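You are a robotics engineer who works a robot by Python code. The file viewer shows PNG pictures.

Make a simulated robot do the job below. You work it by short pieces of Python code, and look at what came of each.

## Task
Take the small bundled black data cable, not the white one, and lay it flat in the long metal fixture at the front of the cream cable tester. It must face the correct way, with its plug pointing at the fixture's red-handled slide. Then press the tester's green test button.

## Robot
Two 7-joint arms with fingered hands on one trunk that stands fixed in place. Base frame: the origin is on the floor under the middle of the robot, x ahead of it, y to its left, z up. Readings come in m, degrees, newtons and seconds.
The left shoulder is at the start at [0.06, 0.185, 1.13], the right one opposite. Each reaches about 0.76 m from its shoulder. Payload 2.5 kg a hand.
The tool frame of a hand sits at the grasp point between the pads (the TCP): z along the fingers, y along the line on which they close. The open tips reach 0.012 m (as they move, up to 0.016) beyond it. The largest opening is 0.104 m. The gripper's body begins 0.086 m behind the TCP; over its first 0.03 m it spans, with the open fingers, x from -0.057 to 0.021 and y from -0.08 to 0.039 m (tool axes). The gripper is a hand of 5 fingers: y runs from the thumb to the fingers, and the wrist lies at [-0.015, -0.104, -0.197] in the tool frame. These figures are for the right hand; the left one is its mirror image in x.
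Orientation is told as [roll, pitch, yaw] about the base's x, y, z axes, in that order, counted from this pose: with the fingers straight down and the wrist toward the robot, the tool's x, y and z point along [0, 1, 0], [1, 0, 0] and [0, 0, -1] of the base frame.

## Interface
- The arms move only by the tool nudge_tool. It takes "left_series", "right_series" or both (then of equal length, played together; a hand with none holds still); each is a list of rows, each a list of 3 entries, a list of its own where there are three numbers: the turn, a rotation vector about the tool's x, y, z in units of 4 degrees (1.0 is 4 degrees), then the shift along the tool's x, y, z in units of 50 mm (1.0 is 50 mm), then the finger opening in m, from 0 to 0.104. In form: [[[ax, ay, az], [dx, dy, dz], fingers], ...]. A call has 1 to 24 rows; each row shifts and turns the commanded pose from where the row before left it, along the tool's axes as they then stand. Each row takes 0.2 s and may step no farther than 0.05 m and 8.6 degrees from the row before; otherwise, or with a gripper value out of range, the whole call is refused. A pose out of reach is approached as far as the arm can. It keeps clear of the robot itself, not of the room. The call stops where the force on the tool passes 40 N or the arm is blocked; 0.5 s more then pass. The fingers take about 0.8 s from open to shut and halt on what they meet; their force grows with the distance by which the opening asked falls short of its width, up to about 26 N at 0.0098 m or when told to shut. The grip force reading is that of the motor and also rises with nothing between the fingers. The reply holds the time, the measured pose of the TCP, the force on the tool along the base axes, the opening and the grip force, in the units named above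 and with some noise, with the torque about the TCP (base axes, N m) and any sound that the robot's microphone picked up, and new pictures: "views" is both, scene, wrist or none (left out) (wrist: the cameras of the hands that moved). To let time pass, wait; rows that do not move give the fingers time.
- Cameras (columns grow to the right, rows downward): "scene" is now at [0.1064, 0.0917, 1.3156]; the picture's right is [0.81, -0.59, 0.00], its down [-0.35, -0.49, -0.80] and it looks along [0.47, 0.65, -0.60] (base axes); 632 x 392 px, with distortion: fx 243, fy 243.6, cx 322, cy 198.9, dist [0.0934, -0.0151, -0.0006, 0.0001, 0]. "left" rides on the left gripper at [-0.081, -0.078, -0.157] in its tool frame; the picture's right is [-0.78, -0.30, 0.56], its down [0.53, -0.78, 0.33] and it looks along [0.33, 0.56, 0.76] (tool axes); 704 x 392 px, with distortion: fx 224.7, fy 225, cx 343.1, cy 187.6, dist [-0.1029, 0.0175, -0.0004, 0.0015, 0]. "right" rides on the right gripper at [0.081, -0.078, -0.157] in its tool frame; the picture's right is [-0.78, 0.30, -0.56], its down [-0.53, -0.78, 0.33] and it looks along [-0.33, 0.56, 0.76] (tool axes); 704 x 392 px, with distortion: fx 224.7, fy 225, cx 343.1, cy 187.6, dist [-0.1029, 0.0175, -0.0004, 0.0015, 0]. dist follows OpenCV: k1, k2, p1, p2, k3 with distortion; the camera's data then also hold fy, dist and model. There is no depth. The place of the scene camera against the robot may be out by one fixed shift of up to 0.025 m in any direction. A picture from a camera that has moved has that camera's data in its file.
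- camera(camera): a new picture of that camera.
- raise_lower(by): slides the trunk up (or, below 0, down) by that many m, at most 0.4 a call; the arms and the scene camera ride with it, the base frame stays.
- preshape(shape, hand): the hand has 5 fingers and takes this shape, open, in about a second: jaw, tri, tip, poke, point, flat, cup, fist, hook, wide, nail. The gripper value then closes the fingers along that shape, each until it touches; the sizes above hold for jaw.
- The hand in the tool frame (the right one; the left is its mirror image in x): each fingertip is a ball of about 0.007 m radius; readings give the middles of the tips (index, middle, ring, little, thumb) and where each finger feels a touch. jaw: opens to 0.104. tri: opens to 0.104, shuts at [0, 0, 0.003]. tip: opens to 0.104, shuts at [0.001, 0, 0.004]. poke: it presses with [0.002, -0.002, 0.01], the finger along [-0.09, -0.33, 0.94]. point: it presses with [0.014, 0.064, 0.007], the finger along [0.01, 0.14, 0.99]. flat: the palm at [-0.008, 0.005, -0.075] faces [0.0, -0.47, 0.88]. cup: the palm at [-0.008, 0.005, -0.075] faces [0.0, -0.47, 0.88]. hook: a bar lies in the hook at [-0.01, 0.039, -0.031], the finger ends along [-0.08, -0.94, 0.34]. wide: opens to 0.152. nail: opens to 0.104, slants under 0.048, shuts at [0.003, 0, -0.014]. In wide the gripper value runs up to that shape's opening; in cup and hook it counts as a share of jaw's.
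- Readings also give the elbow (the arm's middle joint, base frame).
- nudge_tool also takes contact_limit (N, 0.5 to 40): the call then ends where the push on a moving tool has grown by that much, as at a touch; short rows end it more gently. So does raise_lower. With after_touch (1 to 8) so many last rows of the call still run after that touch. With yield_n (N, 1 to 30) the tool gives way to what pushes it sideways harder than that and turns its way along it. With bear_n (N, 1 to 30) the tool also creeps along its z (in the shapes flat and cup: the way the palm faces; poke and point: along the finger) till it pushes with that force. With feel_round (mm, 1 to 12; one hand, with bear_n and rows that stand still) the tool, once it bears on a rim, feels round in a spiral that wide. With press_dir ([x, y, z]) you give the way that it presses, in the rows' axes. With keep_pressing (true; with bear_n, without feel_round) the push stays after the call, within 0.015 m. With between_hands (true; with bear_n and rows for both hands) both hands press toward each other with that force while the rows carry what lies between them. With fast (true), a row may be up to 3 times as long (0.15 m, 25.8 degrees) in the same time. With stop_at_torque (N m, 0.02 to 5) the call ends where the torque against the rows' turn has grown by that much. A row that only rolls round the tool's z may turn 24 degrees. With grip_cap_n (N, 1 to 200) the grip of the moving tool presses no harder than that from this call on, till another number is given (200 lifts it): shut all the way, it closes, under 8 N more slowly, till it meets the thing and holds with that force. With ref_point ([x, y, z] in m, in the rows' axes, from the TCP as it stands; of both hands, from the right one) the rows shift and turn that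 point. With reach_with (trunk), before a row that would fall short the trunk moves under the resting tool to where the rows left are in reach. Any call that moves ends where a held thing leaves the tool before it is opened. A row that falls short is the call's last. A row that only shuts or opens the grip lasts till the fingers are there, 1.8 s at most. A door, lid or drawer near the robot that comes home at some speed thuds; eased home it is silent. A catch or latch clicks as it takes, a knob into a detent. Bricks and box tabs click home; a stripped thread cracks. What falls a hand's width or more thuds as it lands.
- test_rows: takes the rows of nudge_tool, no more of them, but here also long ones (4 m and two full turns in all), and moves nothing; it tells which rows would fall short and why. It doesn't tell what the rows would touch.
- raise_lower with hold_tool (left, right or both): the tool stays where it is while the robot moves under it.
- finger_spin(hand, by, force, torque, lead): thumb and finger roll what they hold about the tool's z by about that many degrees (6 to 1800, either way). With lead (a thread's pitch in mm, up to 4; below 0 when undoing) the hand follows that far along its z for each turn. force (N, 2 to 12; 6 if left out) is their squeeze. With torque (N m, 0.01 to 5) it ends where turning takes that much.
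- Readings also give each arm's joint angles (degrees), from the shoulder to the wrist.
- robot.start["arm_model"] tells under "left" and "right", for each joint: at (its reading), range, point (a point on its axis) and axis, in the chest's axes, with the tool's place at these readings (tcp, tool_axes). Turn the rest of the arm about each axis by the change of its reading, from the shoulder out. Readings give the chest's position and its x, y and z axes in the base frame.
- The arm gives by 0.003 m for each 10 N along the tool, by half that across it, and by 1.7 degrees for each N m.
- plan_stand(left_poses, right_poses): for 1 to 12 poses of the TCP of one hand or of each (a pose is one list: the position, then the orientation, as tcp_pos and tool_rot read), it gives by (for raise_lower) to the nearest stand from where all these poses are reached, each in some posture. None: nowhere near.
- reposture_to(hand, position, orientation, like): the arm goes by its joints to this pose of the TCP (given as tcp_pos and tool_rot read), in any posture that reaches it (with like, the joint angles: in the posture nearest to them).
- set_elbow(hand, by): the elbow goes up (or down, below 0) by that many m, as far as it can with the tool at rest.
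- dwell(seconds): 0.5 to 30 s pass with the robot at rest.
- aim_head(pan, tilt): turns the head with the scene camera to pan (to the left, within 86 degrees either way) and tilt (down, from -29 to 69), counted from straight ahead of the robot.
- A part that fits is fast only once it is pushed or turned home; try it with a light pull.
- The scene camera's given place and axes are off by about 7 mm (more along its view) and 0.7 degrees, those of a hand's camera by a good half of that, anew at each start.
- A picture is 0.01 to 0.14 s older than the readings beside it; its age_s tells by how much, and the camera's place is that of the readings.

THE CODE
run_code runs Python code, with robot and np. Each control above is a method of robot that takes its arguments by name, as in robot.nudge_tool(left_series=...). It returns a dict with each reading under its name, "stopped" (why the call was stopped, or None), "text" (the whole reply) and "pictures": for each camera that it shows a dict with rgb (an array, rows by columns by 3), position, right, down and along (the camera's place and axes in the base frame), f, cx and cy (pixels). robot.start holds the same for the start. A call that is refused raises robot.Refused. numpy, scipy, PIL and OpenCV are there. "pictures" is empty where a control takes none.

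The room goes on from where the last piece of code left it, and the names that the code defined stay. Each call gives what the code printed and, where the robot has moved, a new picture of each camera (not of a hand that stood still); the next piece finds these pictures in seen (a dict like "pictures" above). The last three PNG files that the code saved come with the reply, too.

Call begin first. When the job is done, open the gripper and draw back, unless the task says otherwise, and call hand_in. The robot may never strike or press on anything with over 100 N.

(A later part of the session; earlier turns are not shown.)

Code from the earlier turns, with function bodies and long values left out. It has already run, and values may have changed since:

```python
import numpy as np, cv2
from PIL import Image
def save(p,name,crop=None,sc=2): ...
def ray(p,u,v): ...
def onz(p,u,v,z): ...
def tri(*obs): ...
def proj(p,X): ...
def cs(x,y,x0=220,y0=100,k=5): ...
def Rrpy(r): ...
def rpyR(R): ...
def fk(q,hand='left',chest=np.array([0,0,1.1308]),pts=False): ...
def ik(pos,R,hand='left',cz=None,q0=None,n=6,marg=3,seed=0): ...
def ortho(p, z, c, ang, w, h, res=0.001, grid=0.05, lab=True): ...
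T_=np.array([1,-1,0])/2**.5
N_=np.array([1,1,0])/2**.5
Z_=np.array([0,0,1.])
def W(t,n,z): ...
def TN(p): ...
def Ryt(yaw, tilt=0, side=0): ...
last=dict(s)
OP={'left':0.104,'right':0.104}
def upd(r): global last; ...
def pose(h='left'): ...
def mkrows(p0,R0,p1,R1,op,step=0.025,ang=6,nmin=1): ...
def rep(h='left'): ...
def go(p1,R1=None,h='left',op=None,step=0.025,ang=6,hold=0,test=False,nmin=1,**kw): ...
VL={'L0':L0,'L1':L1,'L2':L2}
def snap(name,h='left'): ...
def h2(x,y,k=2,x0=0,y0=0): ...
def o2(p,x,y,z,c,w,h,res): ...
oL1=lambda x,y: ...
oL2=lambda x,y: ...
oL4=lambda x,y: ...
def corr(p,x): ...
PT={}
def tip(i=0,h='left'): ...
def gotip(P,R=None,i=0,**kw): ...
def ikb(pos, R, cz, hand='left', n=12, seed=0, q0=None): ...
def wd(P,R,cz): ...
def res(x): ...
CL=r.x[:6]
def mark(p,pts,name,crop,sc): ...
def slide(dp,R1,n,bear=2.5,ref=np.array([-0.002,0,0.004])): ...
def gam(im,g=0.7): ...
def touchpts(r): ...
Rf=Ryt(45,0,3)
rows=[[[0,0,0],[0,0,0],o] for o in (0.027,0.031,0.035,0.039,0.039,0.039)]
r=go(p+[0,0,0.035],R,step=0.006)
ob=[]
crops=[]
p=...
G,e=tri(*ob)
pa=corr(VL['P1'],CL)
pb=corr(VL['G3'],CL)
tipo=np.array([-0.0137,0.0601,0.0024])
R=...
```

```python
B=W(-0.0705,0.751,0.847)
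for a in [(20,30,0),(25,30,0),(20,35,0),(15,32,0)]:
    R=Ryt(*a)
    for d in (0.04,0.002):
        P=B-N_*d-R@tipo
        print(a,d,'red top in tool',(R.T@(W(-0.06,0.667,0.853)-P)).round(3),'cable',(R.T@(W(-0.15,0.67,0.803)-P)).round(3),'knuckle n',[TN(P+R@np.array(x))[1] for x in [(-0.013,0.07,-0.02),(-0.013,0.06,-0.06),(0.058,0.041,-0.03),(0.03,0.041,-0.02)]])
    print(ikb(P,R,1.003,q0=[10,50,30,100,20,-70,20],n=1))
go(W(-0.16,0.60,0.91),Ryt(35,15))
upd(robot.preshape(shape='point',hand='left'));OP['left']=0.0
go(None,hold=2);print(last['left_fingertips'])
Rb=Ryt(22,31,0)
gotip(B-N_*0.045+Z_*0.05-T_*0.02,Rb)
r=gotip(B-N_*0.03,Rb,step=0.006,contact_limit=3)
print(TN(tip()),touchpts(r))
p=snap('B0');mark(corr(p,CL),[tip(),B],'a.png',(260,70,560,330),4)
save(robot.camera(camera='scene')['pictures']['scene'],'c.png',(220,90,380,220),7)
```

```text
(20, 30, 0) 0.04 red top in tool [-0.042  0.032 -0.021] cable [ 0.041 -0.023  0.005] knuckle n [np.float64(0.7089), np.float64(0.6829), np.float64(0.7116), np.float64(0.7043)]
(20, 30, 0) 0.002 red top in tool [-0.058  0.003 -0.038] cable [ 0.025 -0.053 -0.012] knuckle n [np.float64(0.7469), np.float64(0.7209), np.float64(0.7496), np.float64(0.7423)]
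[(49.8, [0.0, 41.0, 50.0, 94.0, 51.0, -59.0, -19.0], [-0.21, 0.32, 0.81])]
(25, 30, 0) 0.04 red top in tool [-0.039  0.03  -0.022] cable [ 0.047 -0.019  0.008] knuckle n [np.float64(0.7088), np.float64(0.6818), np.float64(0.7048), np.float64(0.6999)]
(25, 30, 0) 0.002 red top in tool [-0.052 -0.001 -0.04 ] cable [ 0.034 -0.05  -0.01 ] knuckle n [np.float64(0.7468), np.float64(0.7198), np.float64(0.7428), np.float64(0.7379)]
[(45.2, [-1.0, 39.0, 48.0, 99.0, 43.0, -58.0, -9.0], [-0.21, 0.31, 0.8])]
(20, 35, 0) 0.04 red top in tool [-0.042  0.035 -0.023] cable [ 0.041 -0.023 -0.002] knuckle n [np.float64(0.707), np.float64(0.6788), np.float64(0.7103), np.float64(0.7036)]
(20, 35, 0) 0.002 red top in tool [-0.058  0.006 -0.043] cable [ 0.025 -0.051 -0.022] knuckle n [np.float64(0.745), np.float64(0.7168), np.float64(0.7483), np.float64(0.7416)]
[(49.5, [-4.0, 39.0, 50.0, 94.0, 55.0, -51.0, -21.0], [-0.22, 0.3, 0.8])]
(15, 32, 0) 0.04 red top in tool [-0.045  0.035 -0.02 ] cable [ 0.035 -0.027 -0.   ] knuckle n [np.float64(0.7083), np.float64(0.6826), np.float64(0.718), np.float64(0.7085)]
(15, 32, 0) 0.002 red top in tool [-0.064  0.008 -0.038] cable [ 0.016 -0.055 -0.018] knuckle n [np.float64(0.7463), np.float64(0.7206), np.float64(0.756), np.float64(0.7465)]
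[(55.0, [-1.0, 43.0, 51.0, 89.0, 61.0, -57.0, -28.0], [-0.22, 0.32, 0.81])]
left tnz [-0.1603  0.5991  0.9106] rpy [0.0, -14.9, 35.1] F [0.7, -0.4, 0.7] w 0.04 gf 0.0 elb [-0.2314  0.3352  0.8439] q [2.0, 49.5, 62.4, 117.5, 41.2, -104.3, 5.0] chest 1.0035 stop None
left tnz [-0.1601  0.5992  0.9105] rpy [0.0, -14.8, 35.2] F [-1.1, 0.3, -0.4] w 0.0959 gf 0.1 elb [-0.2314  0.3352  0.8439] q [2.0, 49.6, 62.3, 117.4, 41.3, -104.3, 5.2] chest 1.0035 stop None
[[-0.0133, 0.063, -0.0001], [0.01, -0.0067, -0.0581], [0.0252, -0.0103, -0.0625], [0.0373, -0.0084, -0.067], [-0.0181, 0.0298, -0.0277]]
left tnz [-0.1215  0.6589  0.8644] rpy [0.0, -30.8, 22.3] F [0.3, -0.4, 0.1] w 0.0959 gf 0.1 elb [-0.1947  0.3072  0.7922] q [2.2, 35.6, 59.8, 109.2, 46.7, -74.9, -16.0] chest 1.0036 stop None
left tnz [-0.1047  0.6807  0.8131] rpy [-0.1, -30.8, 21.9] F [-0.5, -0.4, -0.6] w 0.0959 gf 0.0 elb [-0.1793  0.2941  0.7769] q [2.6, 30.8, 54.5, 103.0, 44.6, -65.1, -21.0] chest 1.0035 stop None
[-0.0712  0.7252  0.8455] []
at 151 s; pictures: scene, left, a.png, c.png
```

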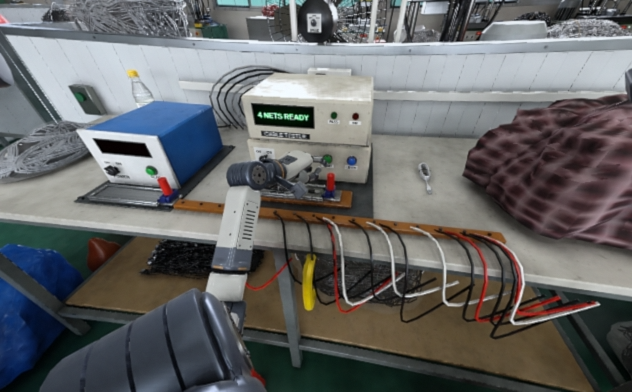

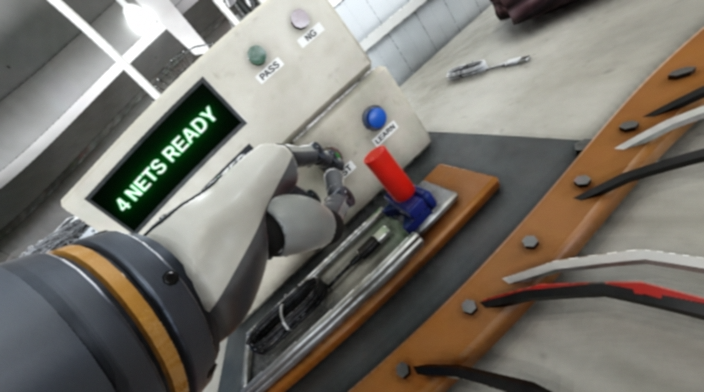

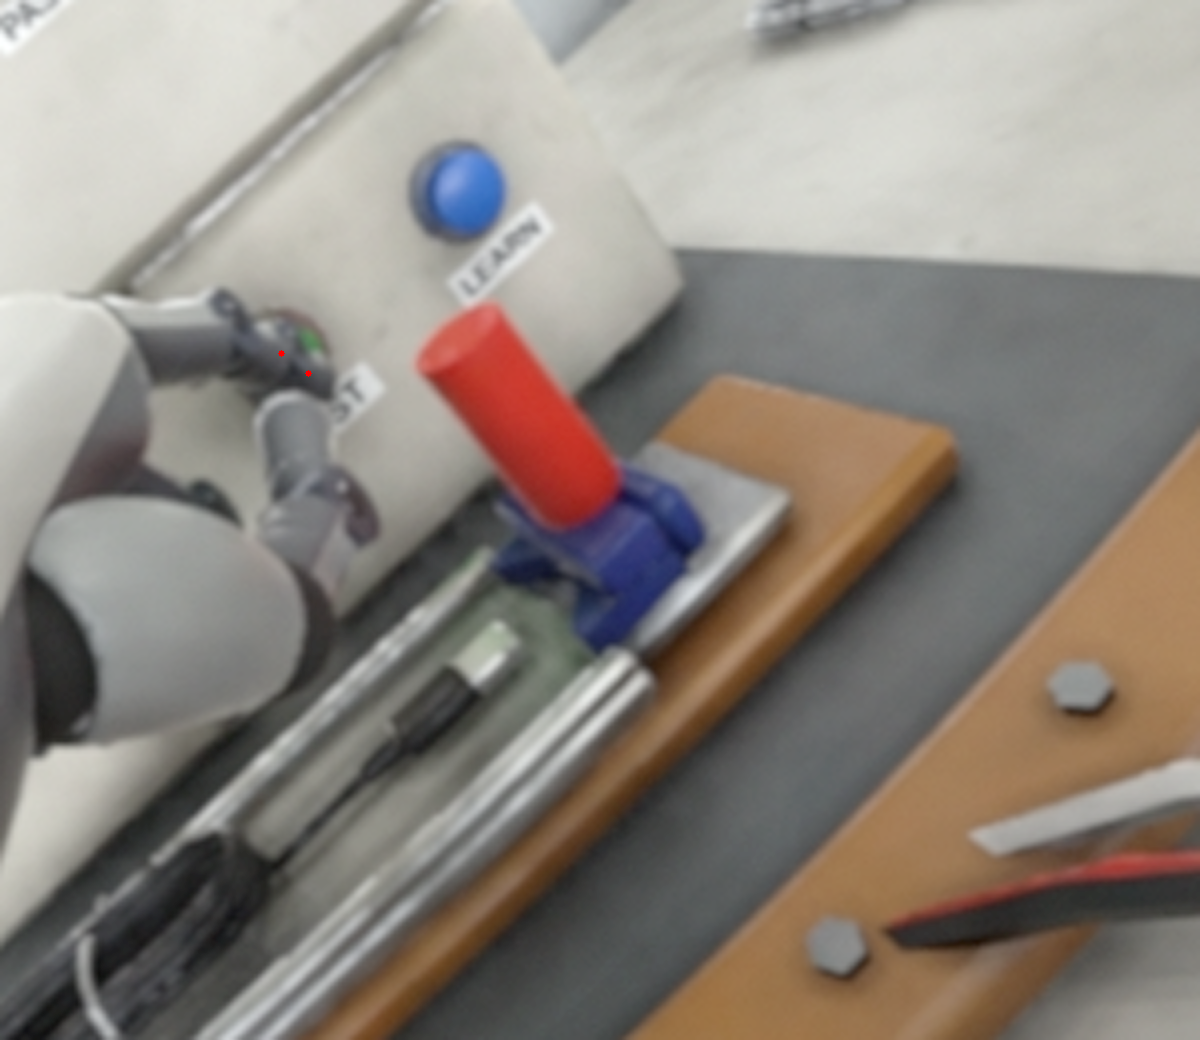

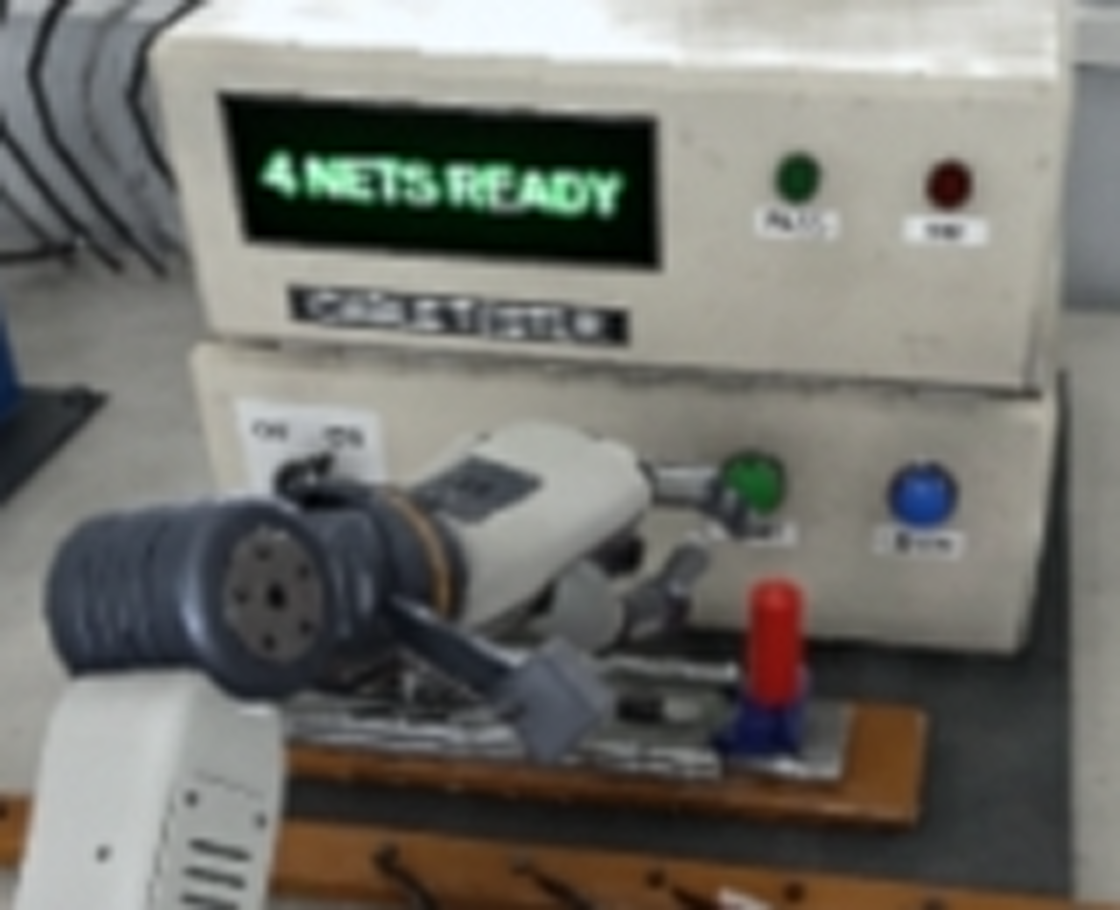

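```python
p,R=pose()
tgt=B-R@np.array([-0.0135,0.0625,0.001])
r=go(tgt-N_*0.014,Rb,step=0.003,contact_limit=2)
if not r['stopped']: r=go(tgt-N_*0.003,Rb,step=0.001,contact_limit=2)
print(TN(tip()),touchpts(r),TN(last['left_force']));print([l for l in r['text'].split('\n') if 'sound' in l or 'click' in l or 'hear' in l])
p=snap('B1');mark(corr(p,CL),[],'a.png',(260,90,420,230),7)
save(robot.camera(camera='scene')['pictures']['scene'],'c.png',(220,90,380,220),7)
```

```text
left tnz [-0.1046  0.6933  0.8153] rpy [0.4, -31.3, 21.6] F [-0.2, 0.2, -0.5] w 0.0959 gf 0.1 elb [-0.1807  0.3055  0.7868] q [4.3, 32.5, 53.4, 99.9, 44.7, -63.9, -21.8] chest 1.0035 stop None
left tnz [-0.1035  0.6986  0.8167] rpy [0.1, -30.9, 21.7] F [-1.0, -1.0, -0.5] w 0.0002 gf 0.1 elb [-0.1807  0.3135  0.7876] q [5.2, 33.5, 52.6, 98.3, 44.8, -63.8, -21.8] chest 1.0035 stop stopped in row 9 (left hand): the force on the tool changed by as much as was asked; the commanded pose now lies on the row's line, as far along as the tool got
[-0.0704  0.7421  0.8476] [array([-0.0705,  0.751 ,  0.8463]), None, None, None, None] [ 0.     -1.4142 -0.5   ]
['heard: click']
at 155 s; pictures: scene, left, a.png, c.png
```

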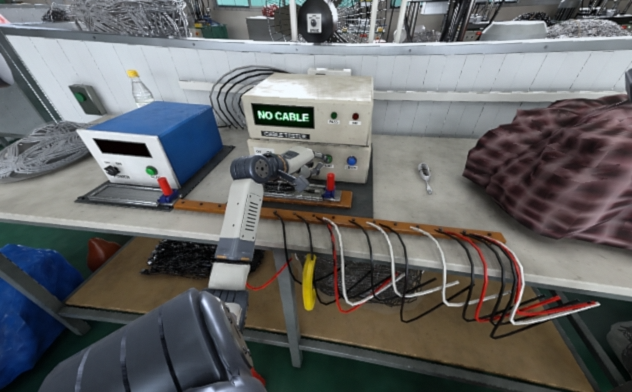

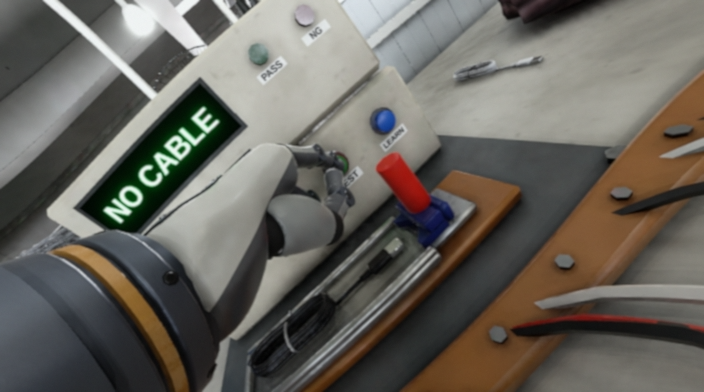

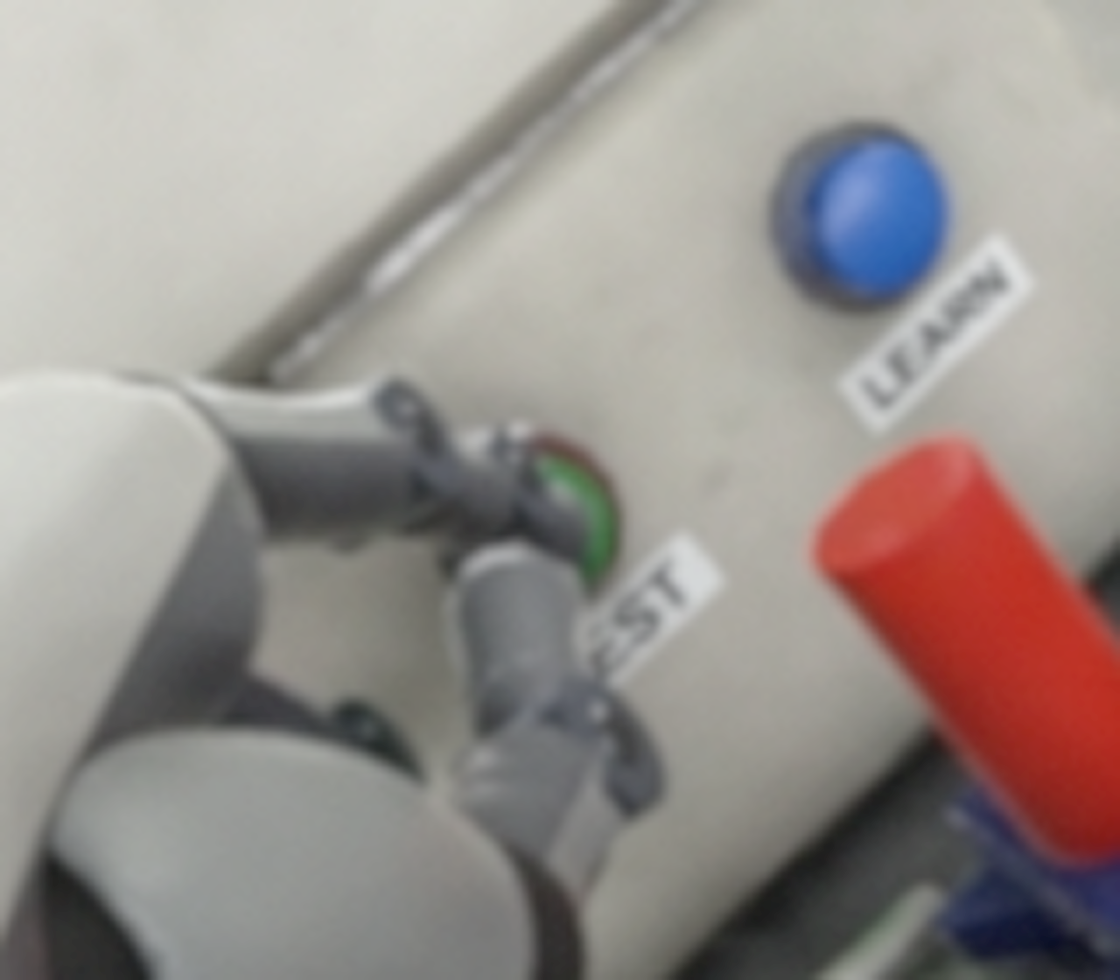

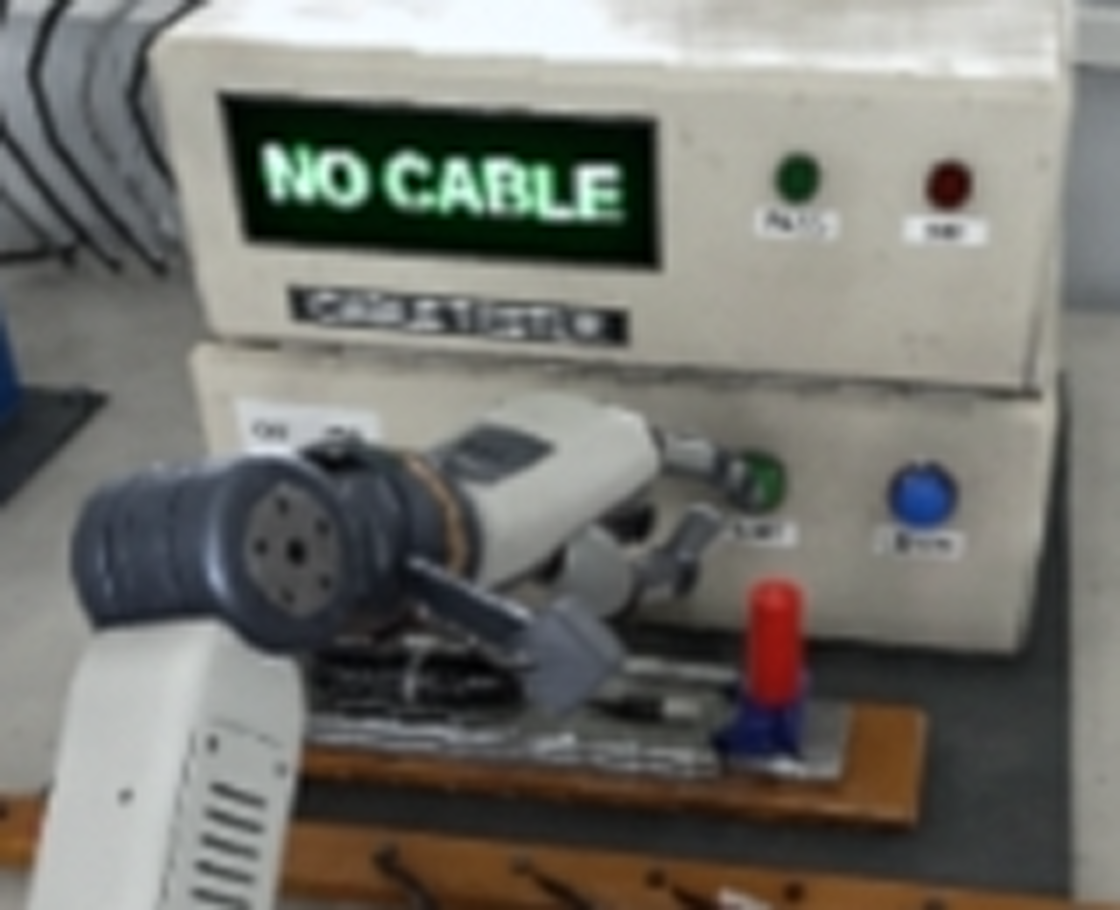

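```python
p,R=pose()
r=go(p-N_*0.025+Z_*0.005,R,step=0.005);print([l for l in r['text'].split('\n') if 'hear' in l])
p,R=pose()
go(p+W(-0.03,-0.025,0.07),R,step=0.012)
go(W(-0.22,0.60,0.91),Ryt(55,5))
upd(robot.preshape(shape='jaw',hand='left'));go(None,op=0.104,hold=3)
go(W(-0.24,0.60,0.90),Ryt(68,0))
r=upd(robot.dwell(seconds=3));print([l for l in r['text'].split('\n') if 'hear' in l])
p=snap('E1');mark(corr(p,CL),[],'a.png',(330,0,704,260),4)
ims=[ortho(corr(VL[k],CL),0.793,W(-0.15,0.672,0),45,0.28,0.10,0.00025,0.02) for k in ('L4','P1','E1')]
Image.fromarray(np.vstack(ims)).save('b.png')
save(robot.camera(camera='scene')['pictures']['scene'],'c.png',(220,70,460,230),5)
```

```text
left tnz [-0.1047  0.6734  0.8205] rpy [0.0, -30.9, 21.9] F [-0.7, 0.6, 0.9] w 0.0962 gf 0.0 elb [-0.1839  0.2924  0.7815] q [2.0, 31.0, 55.3, 105.3, 44.7, -66.7, -19.6] chest 1.0035 stop None
[]
left tnz [-0.1335  0.6486  0.8905] rpy [0.0, -30.9, 21.8] F [0.6, -0.4, -1.2] w 0.0962 gf 0.0 elb [-0.208   0.3133  0.8049] q [1.2, 39.1, 63.4, 110.8, 50.1, -79.3, -14.4] chest 1.0035 stop None
left tnz [-0.2213  0.6014  0.91  ] rpy [-0.2, -5.2, 55.3] F [0.6, -0.5, -0.6] w 0.0962 gf 0.1 elb [-0.2504  0.3485  0.8741] q [0.0, 58.0, 62.4, 108.0, 32.5, -112.4, 16.4] chest 1.0035 stop None
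left tnz [-0.2211  0.6014  0.9097] rpy [-0.2, -5.2, 55.2] F [-0.1, 0.4, -0.3] w 0.097 gf 0.0 elb [-0.2504  0.3485  0.8741] q [0.0, 58.0, 62.4, 108.0, 32.6, -112.4, 16.3] chest 1.0035 stop None
left tnz [-0.2389  0.6003  0.9019] rpy [0.3, 0.1, 68.1] F [0.4, 0.1, -0.4] w 0.097 gf 0.0 elb [-0.2587  0.3485  0.8903] q [-4.2, 62.1, 60.9, 103.1, 30.0, -115.4, 27.6] chest 1.0025 stop None
[]
at 168 s; pictures: scene, left, a.png, b.png, c.png
```

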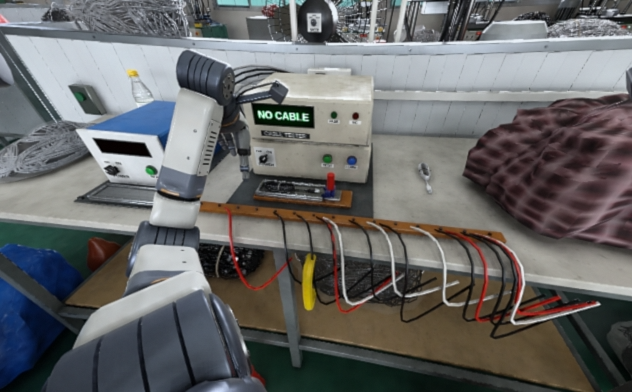

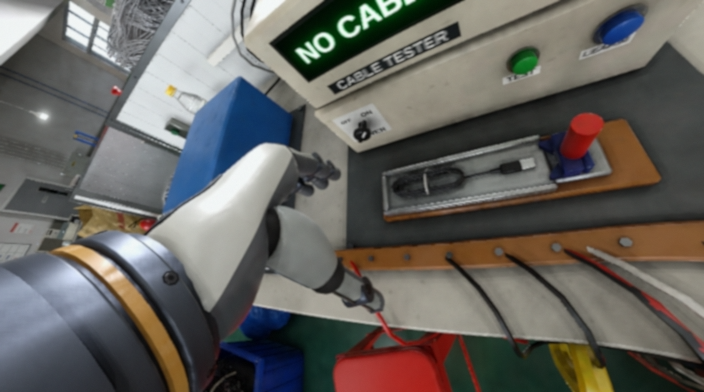

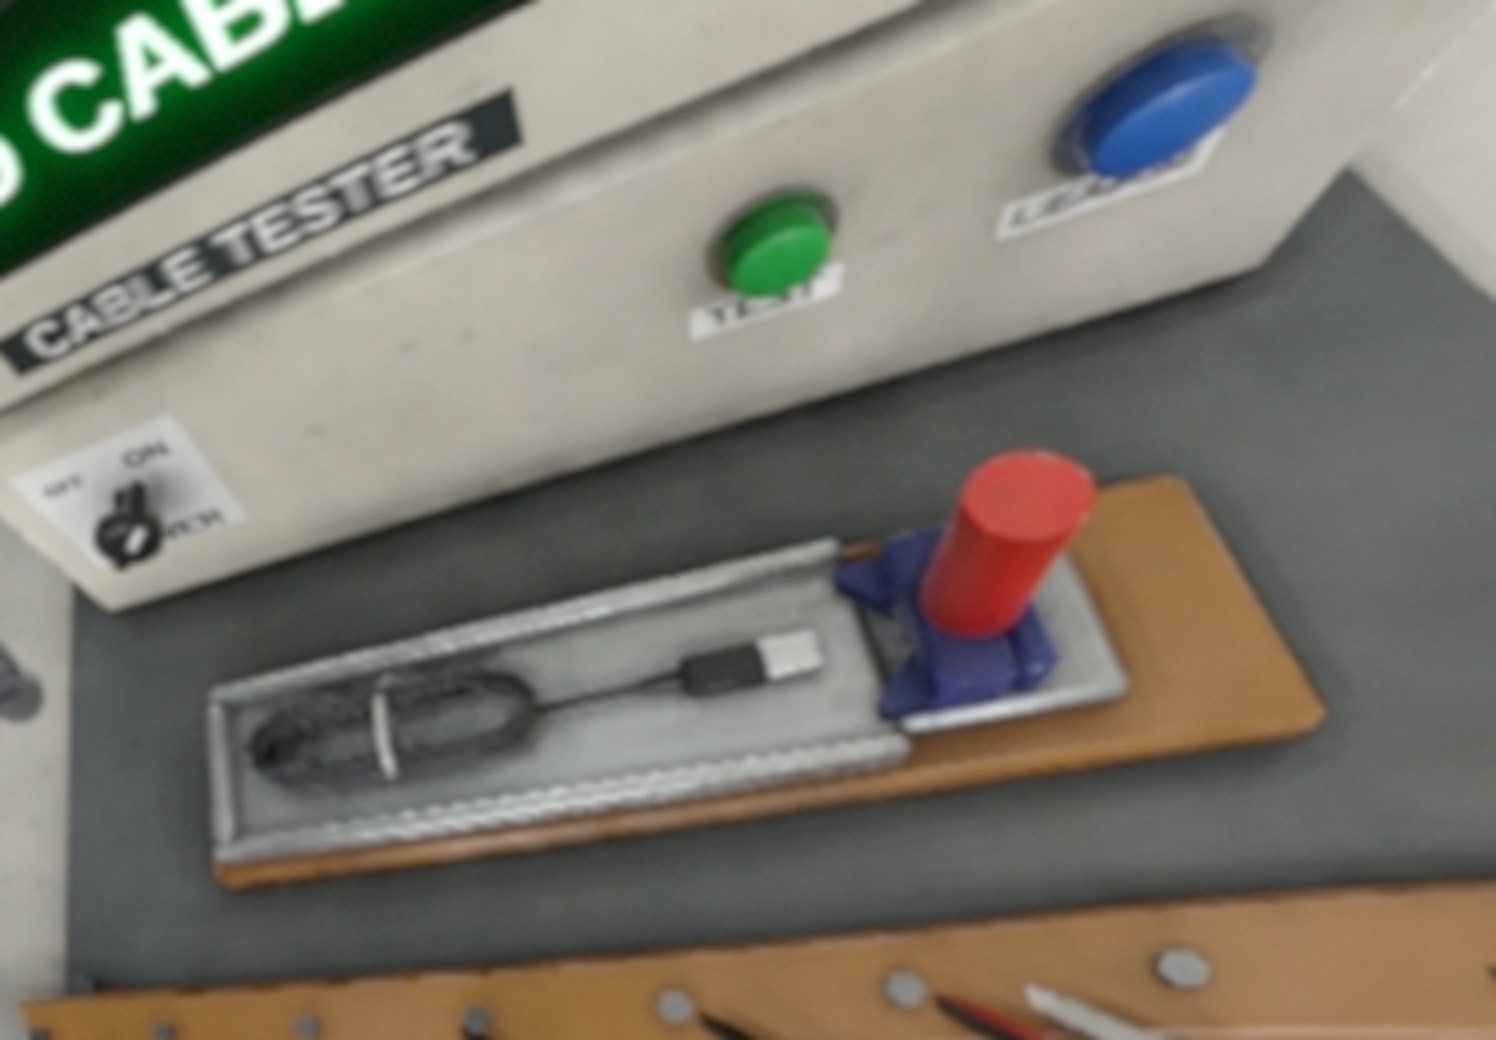

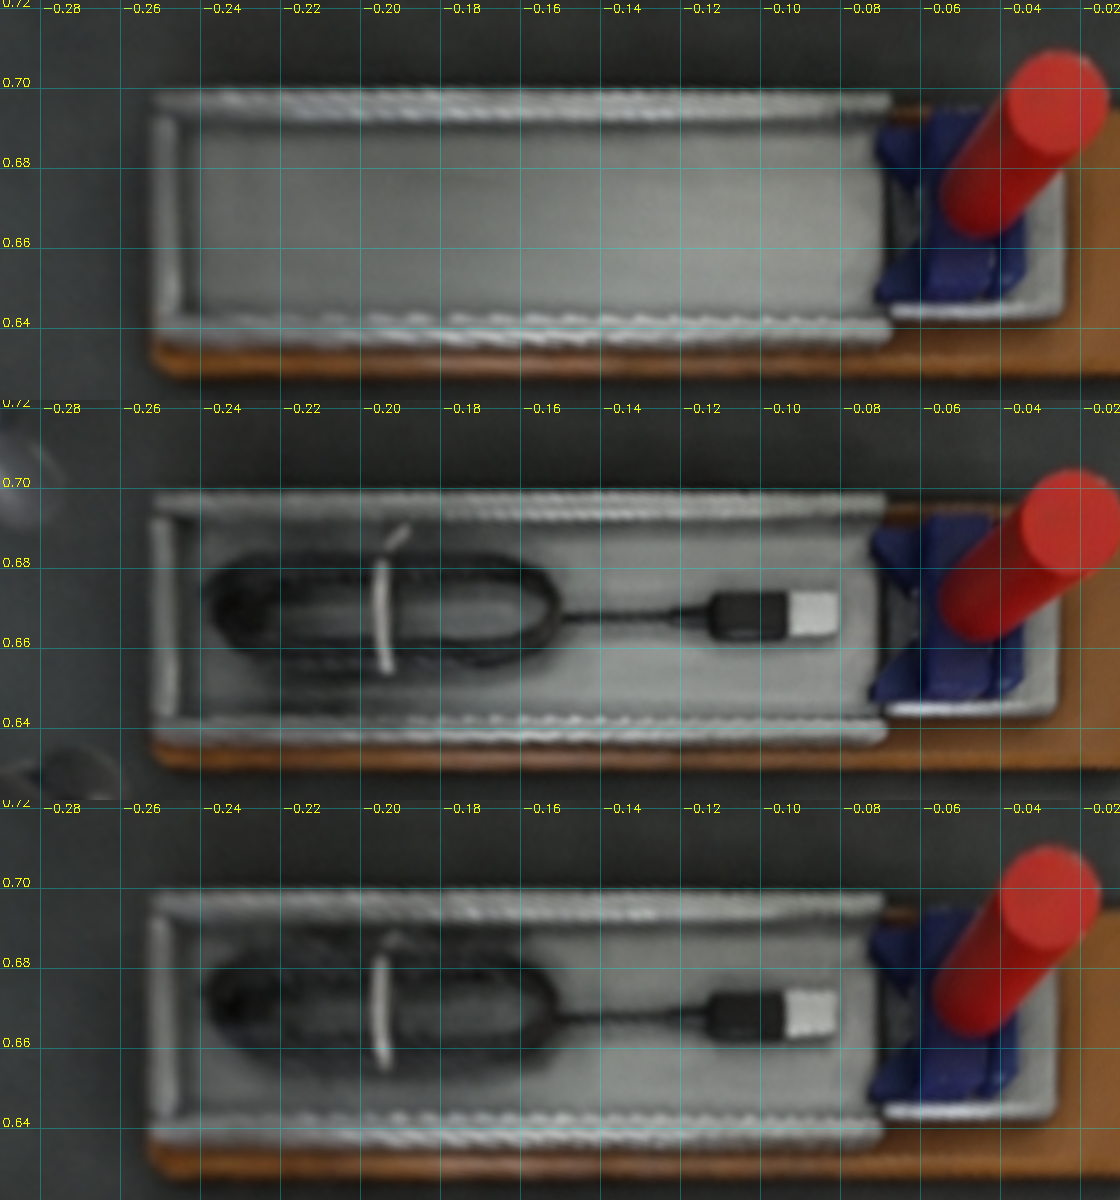

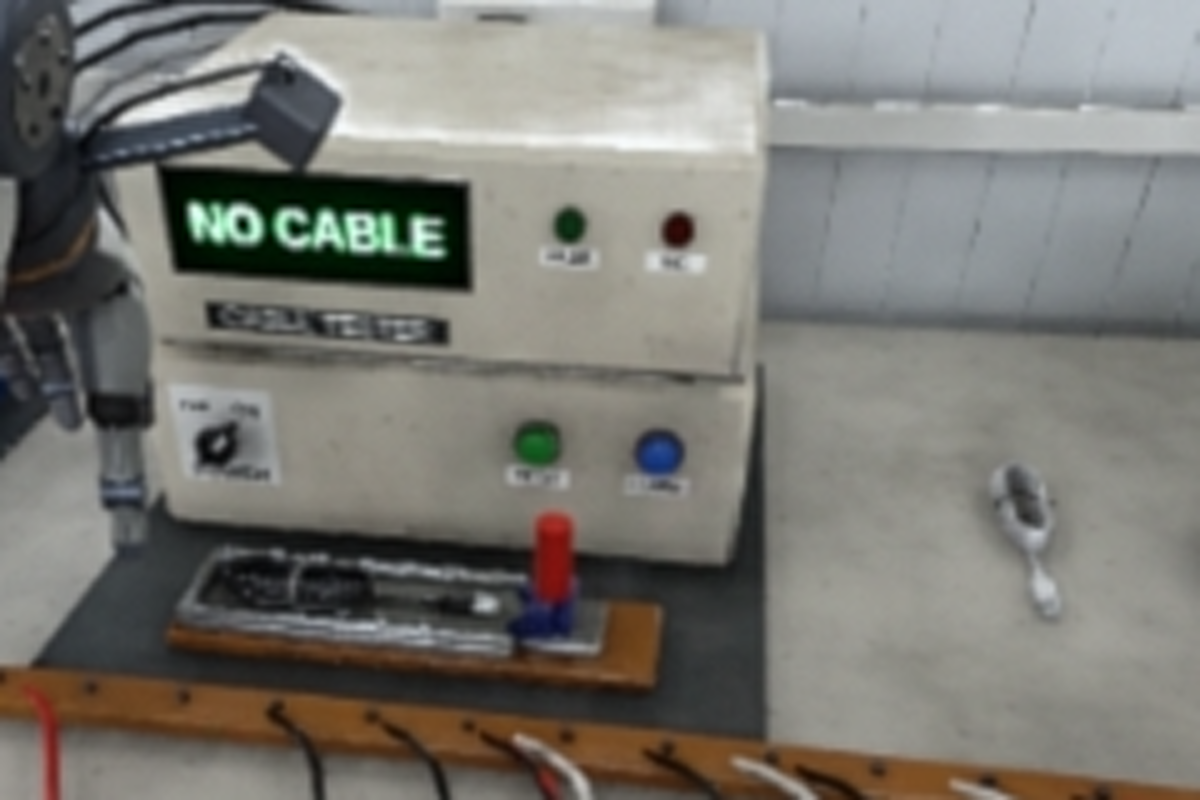

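```python
upd(robot.raise_lower(by=0.127))
go(W(-0.22,0.54,1.01),Ryt(35,10))
rep('right')
save(robot.camera(camera='scene')['pictures']['scene'],'c.png',(220,100,460,280),5)
```

```text
left tnz [-0.22    0.5393  1.01  ] rpy [0.0, -10.2, 35.0] F [0.1, 1.1, 0.1] w 0.097 gf 0.1 elb [-0.286   0.2618  0.9711] q [-26.2, 44.7, 86.4, 121.7, 58.0, -100.9, 4.7] chest 1.1308 stop None
right tnz [0.3597 0.4014 1.0857] rpy [0.0, 0.0, 0.0] F [-0.1, -0.1, -0.5] w 0.1036 gf 0.0 elb [0.3373 0.1239 1.1082] q [82.4, -4.5, -40.7, 72.9, 26.8, -110.2, 43.4] chest 1.1308 stop None
at 174 s; pictures: scene, right, left, c.png
```

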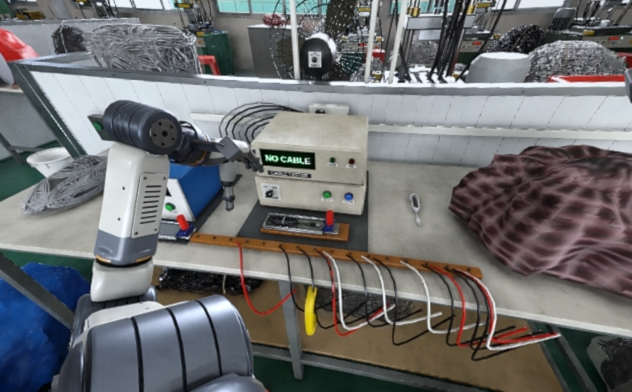

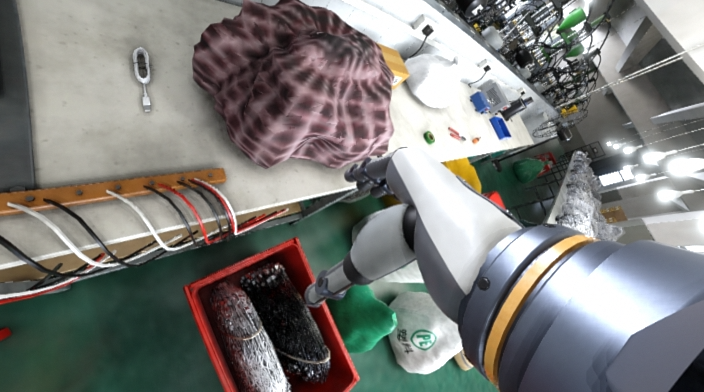

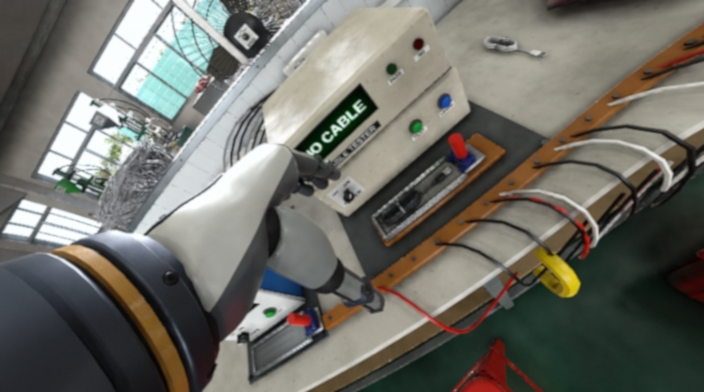

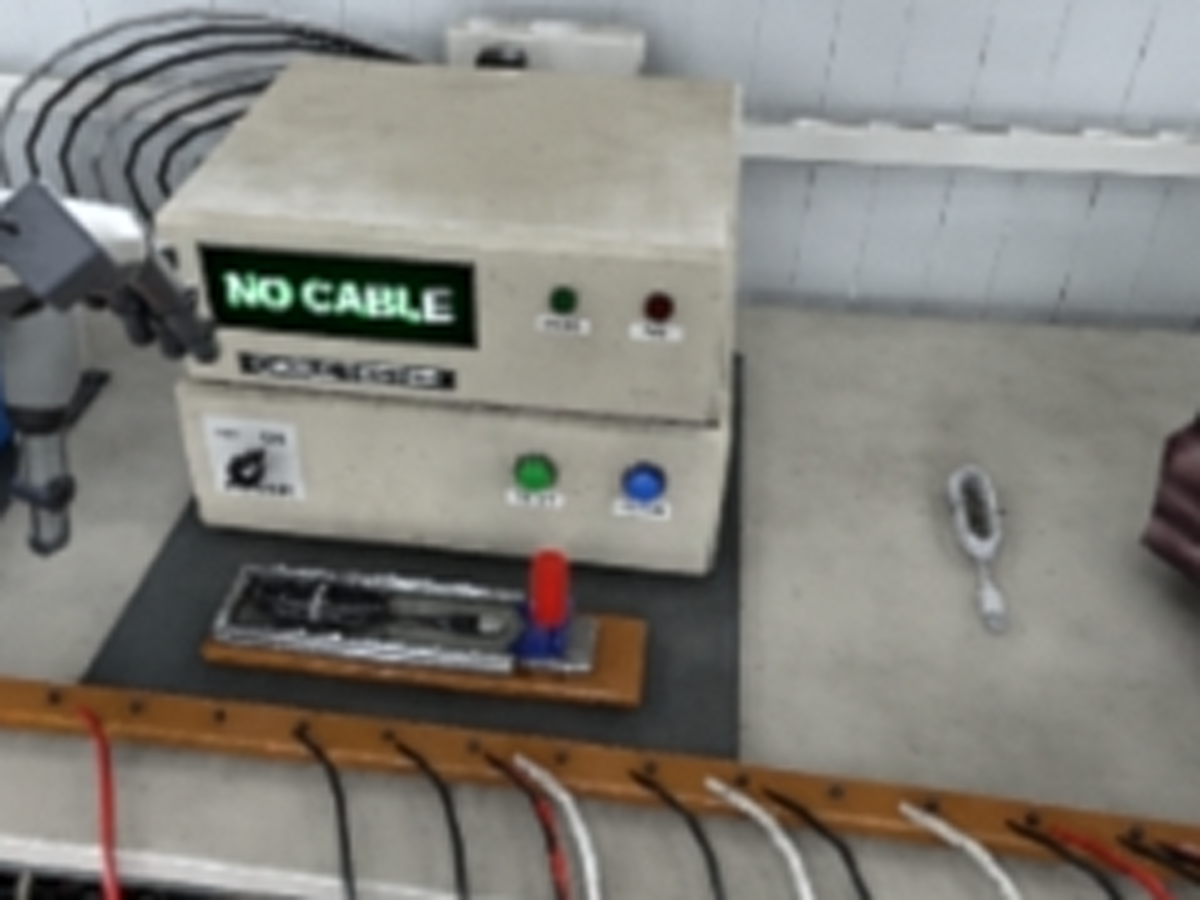

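Request:
hand_in()

```text
Handed in.
```

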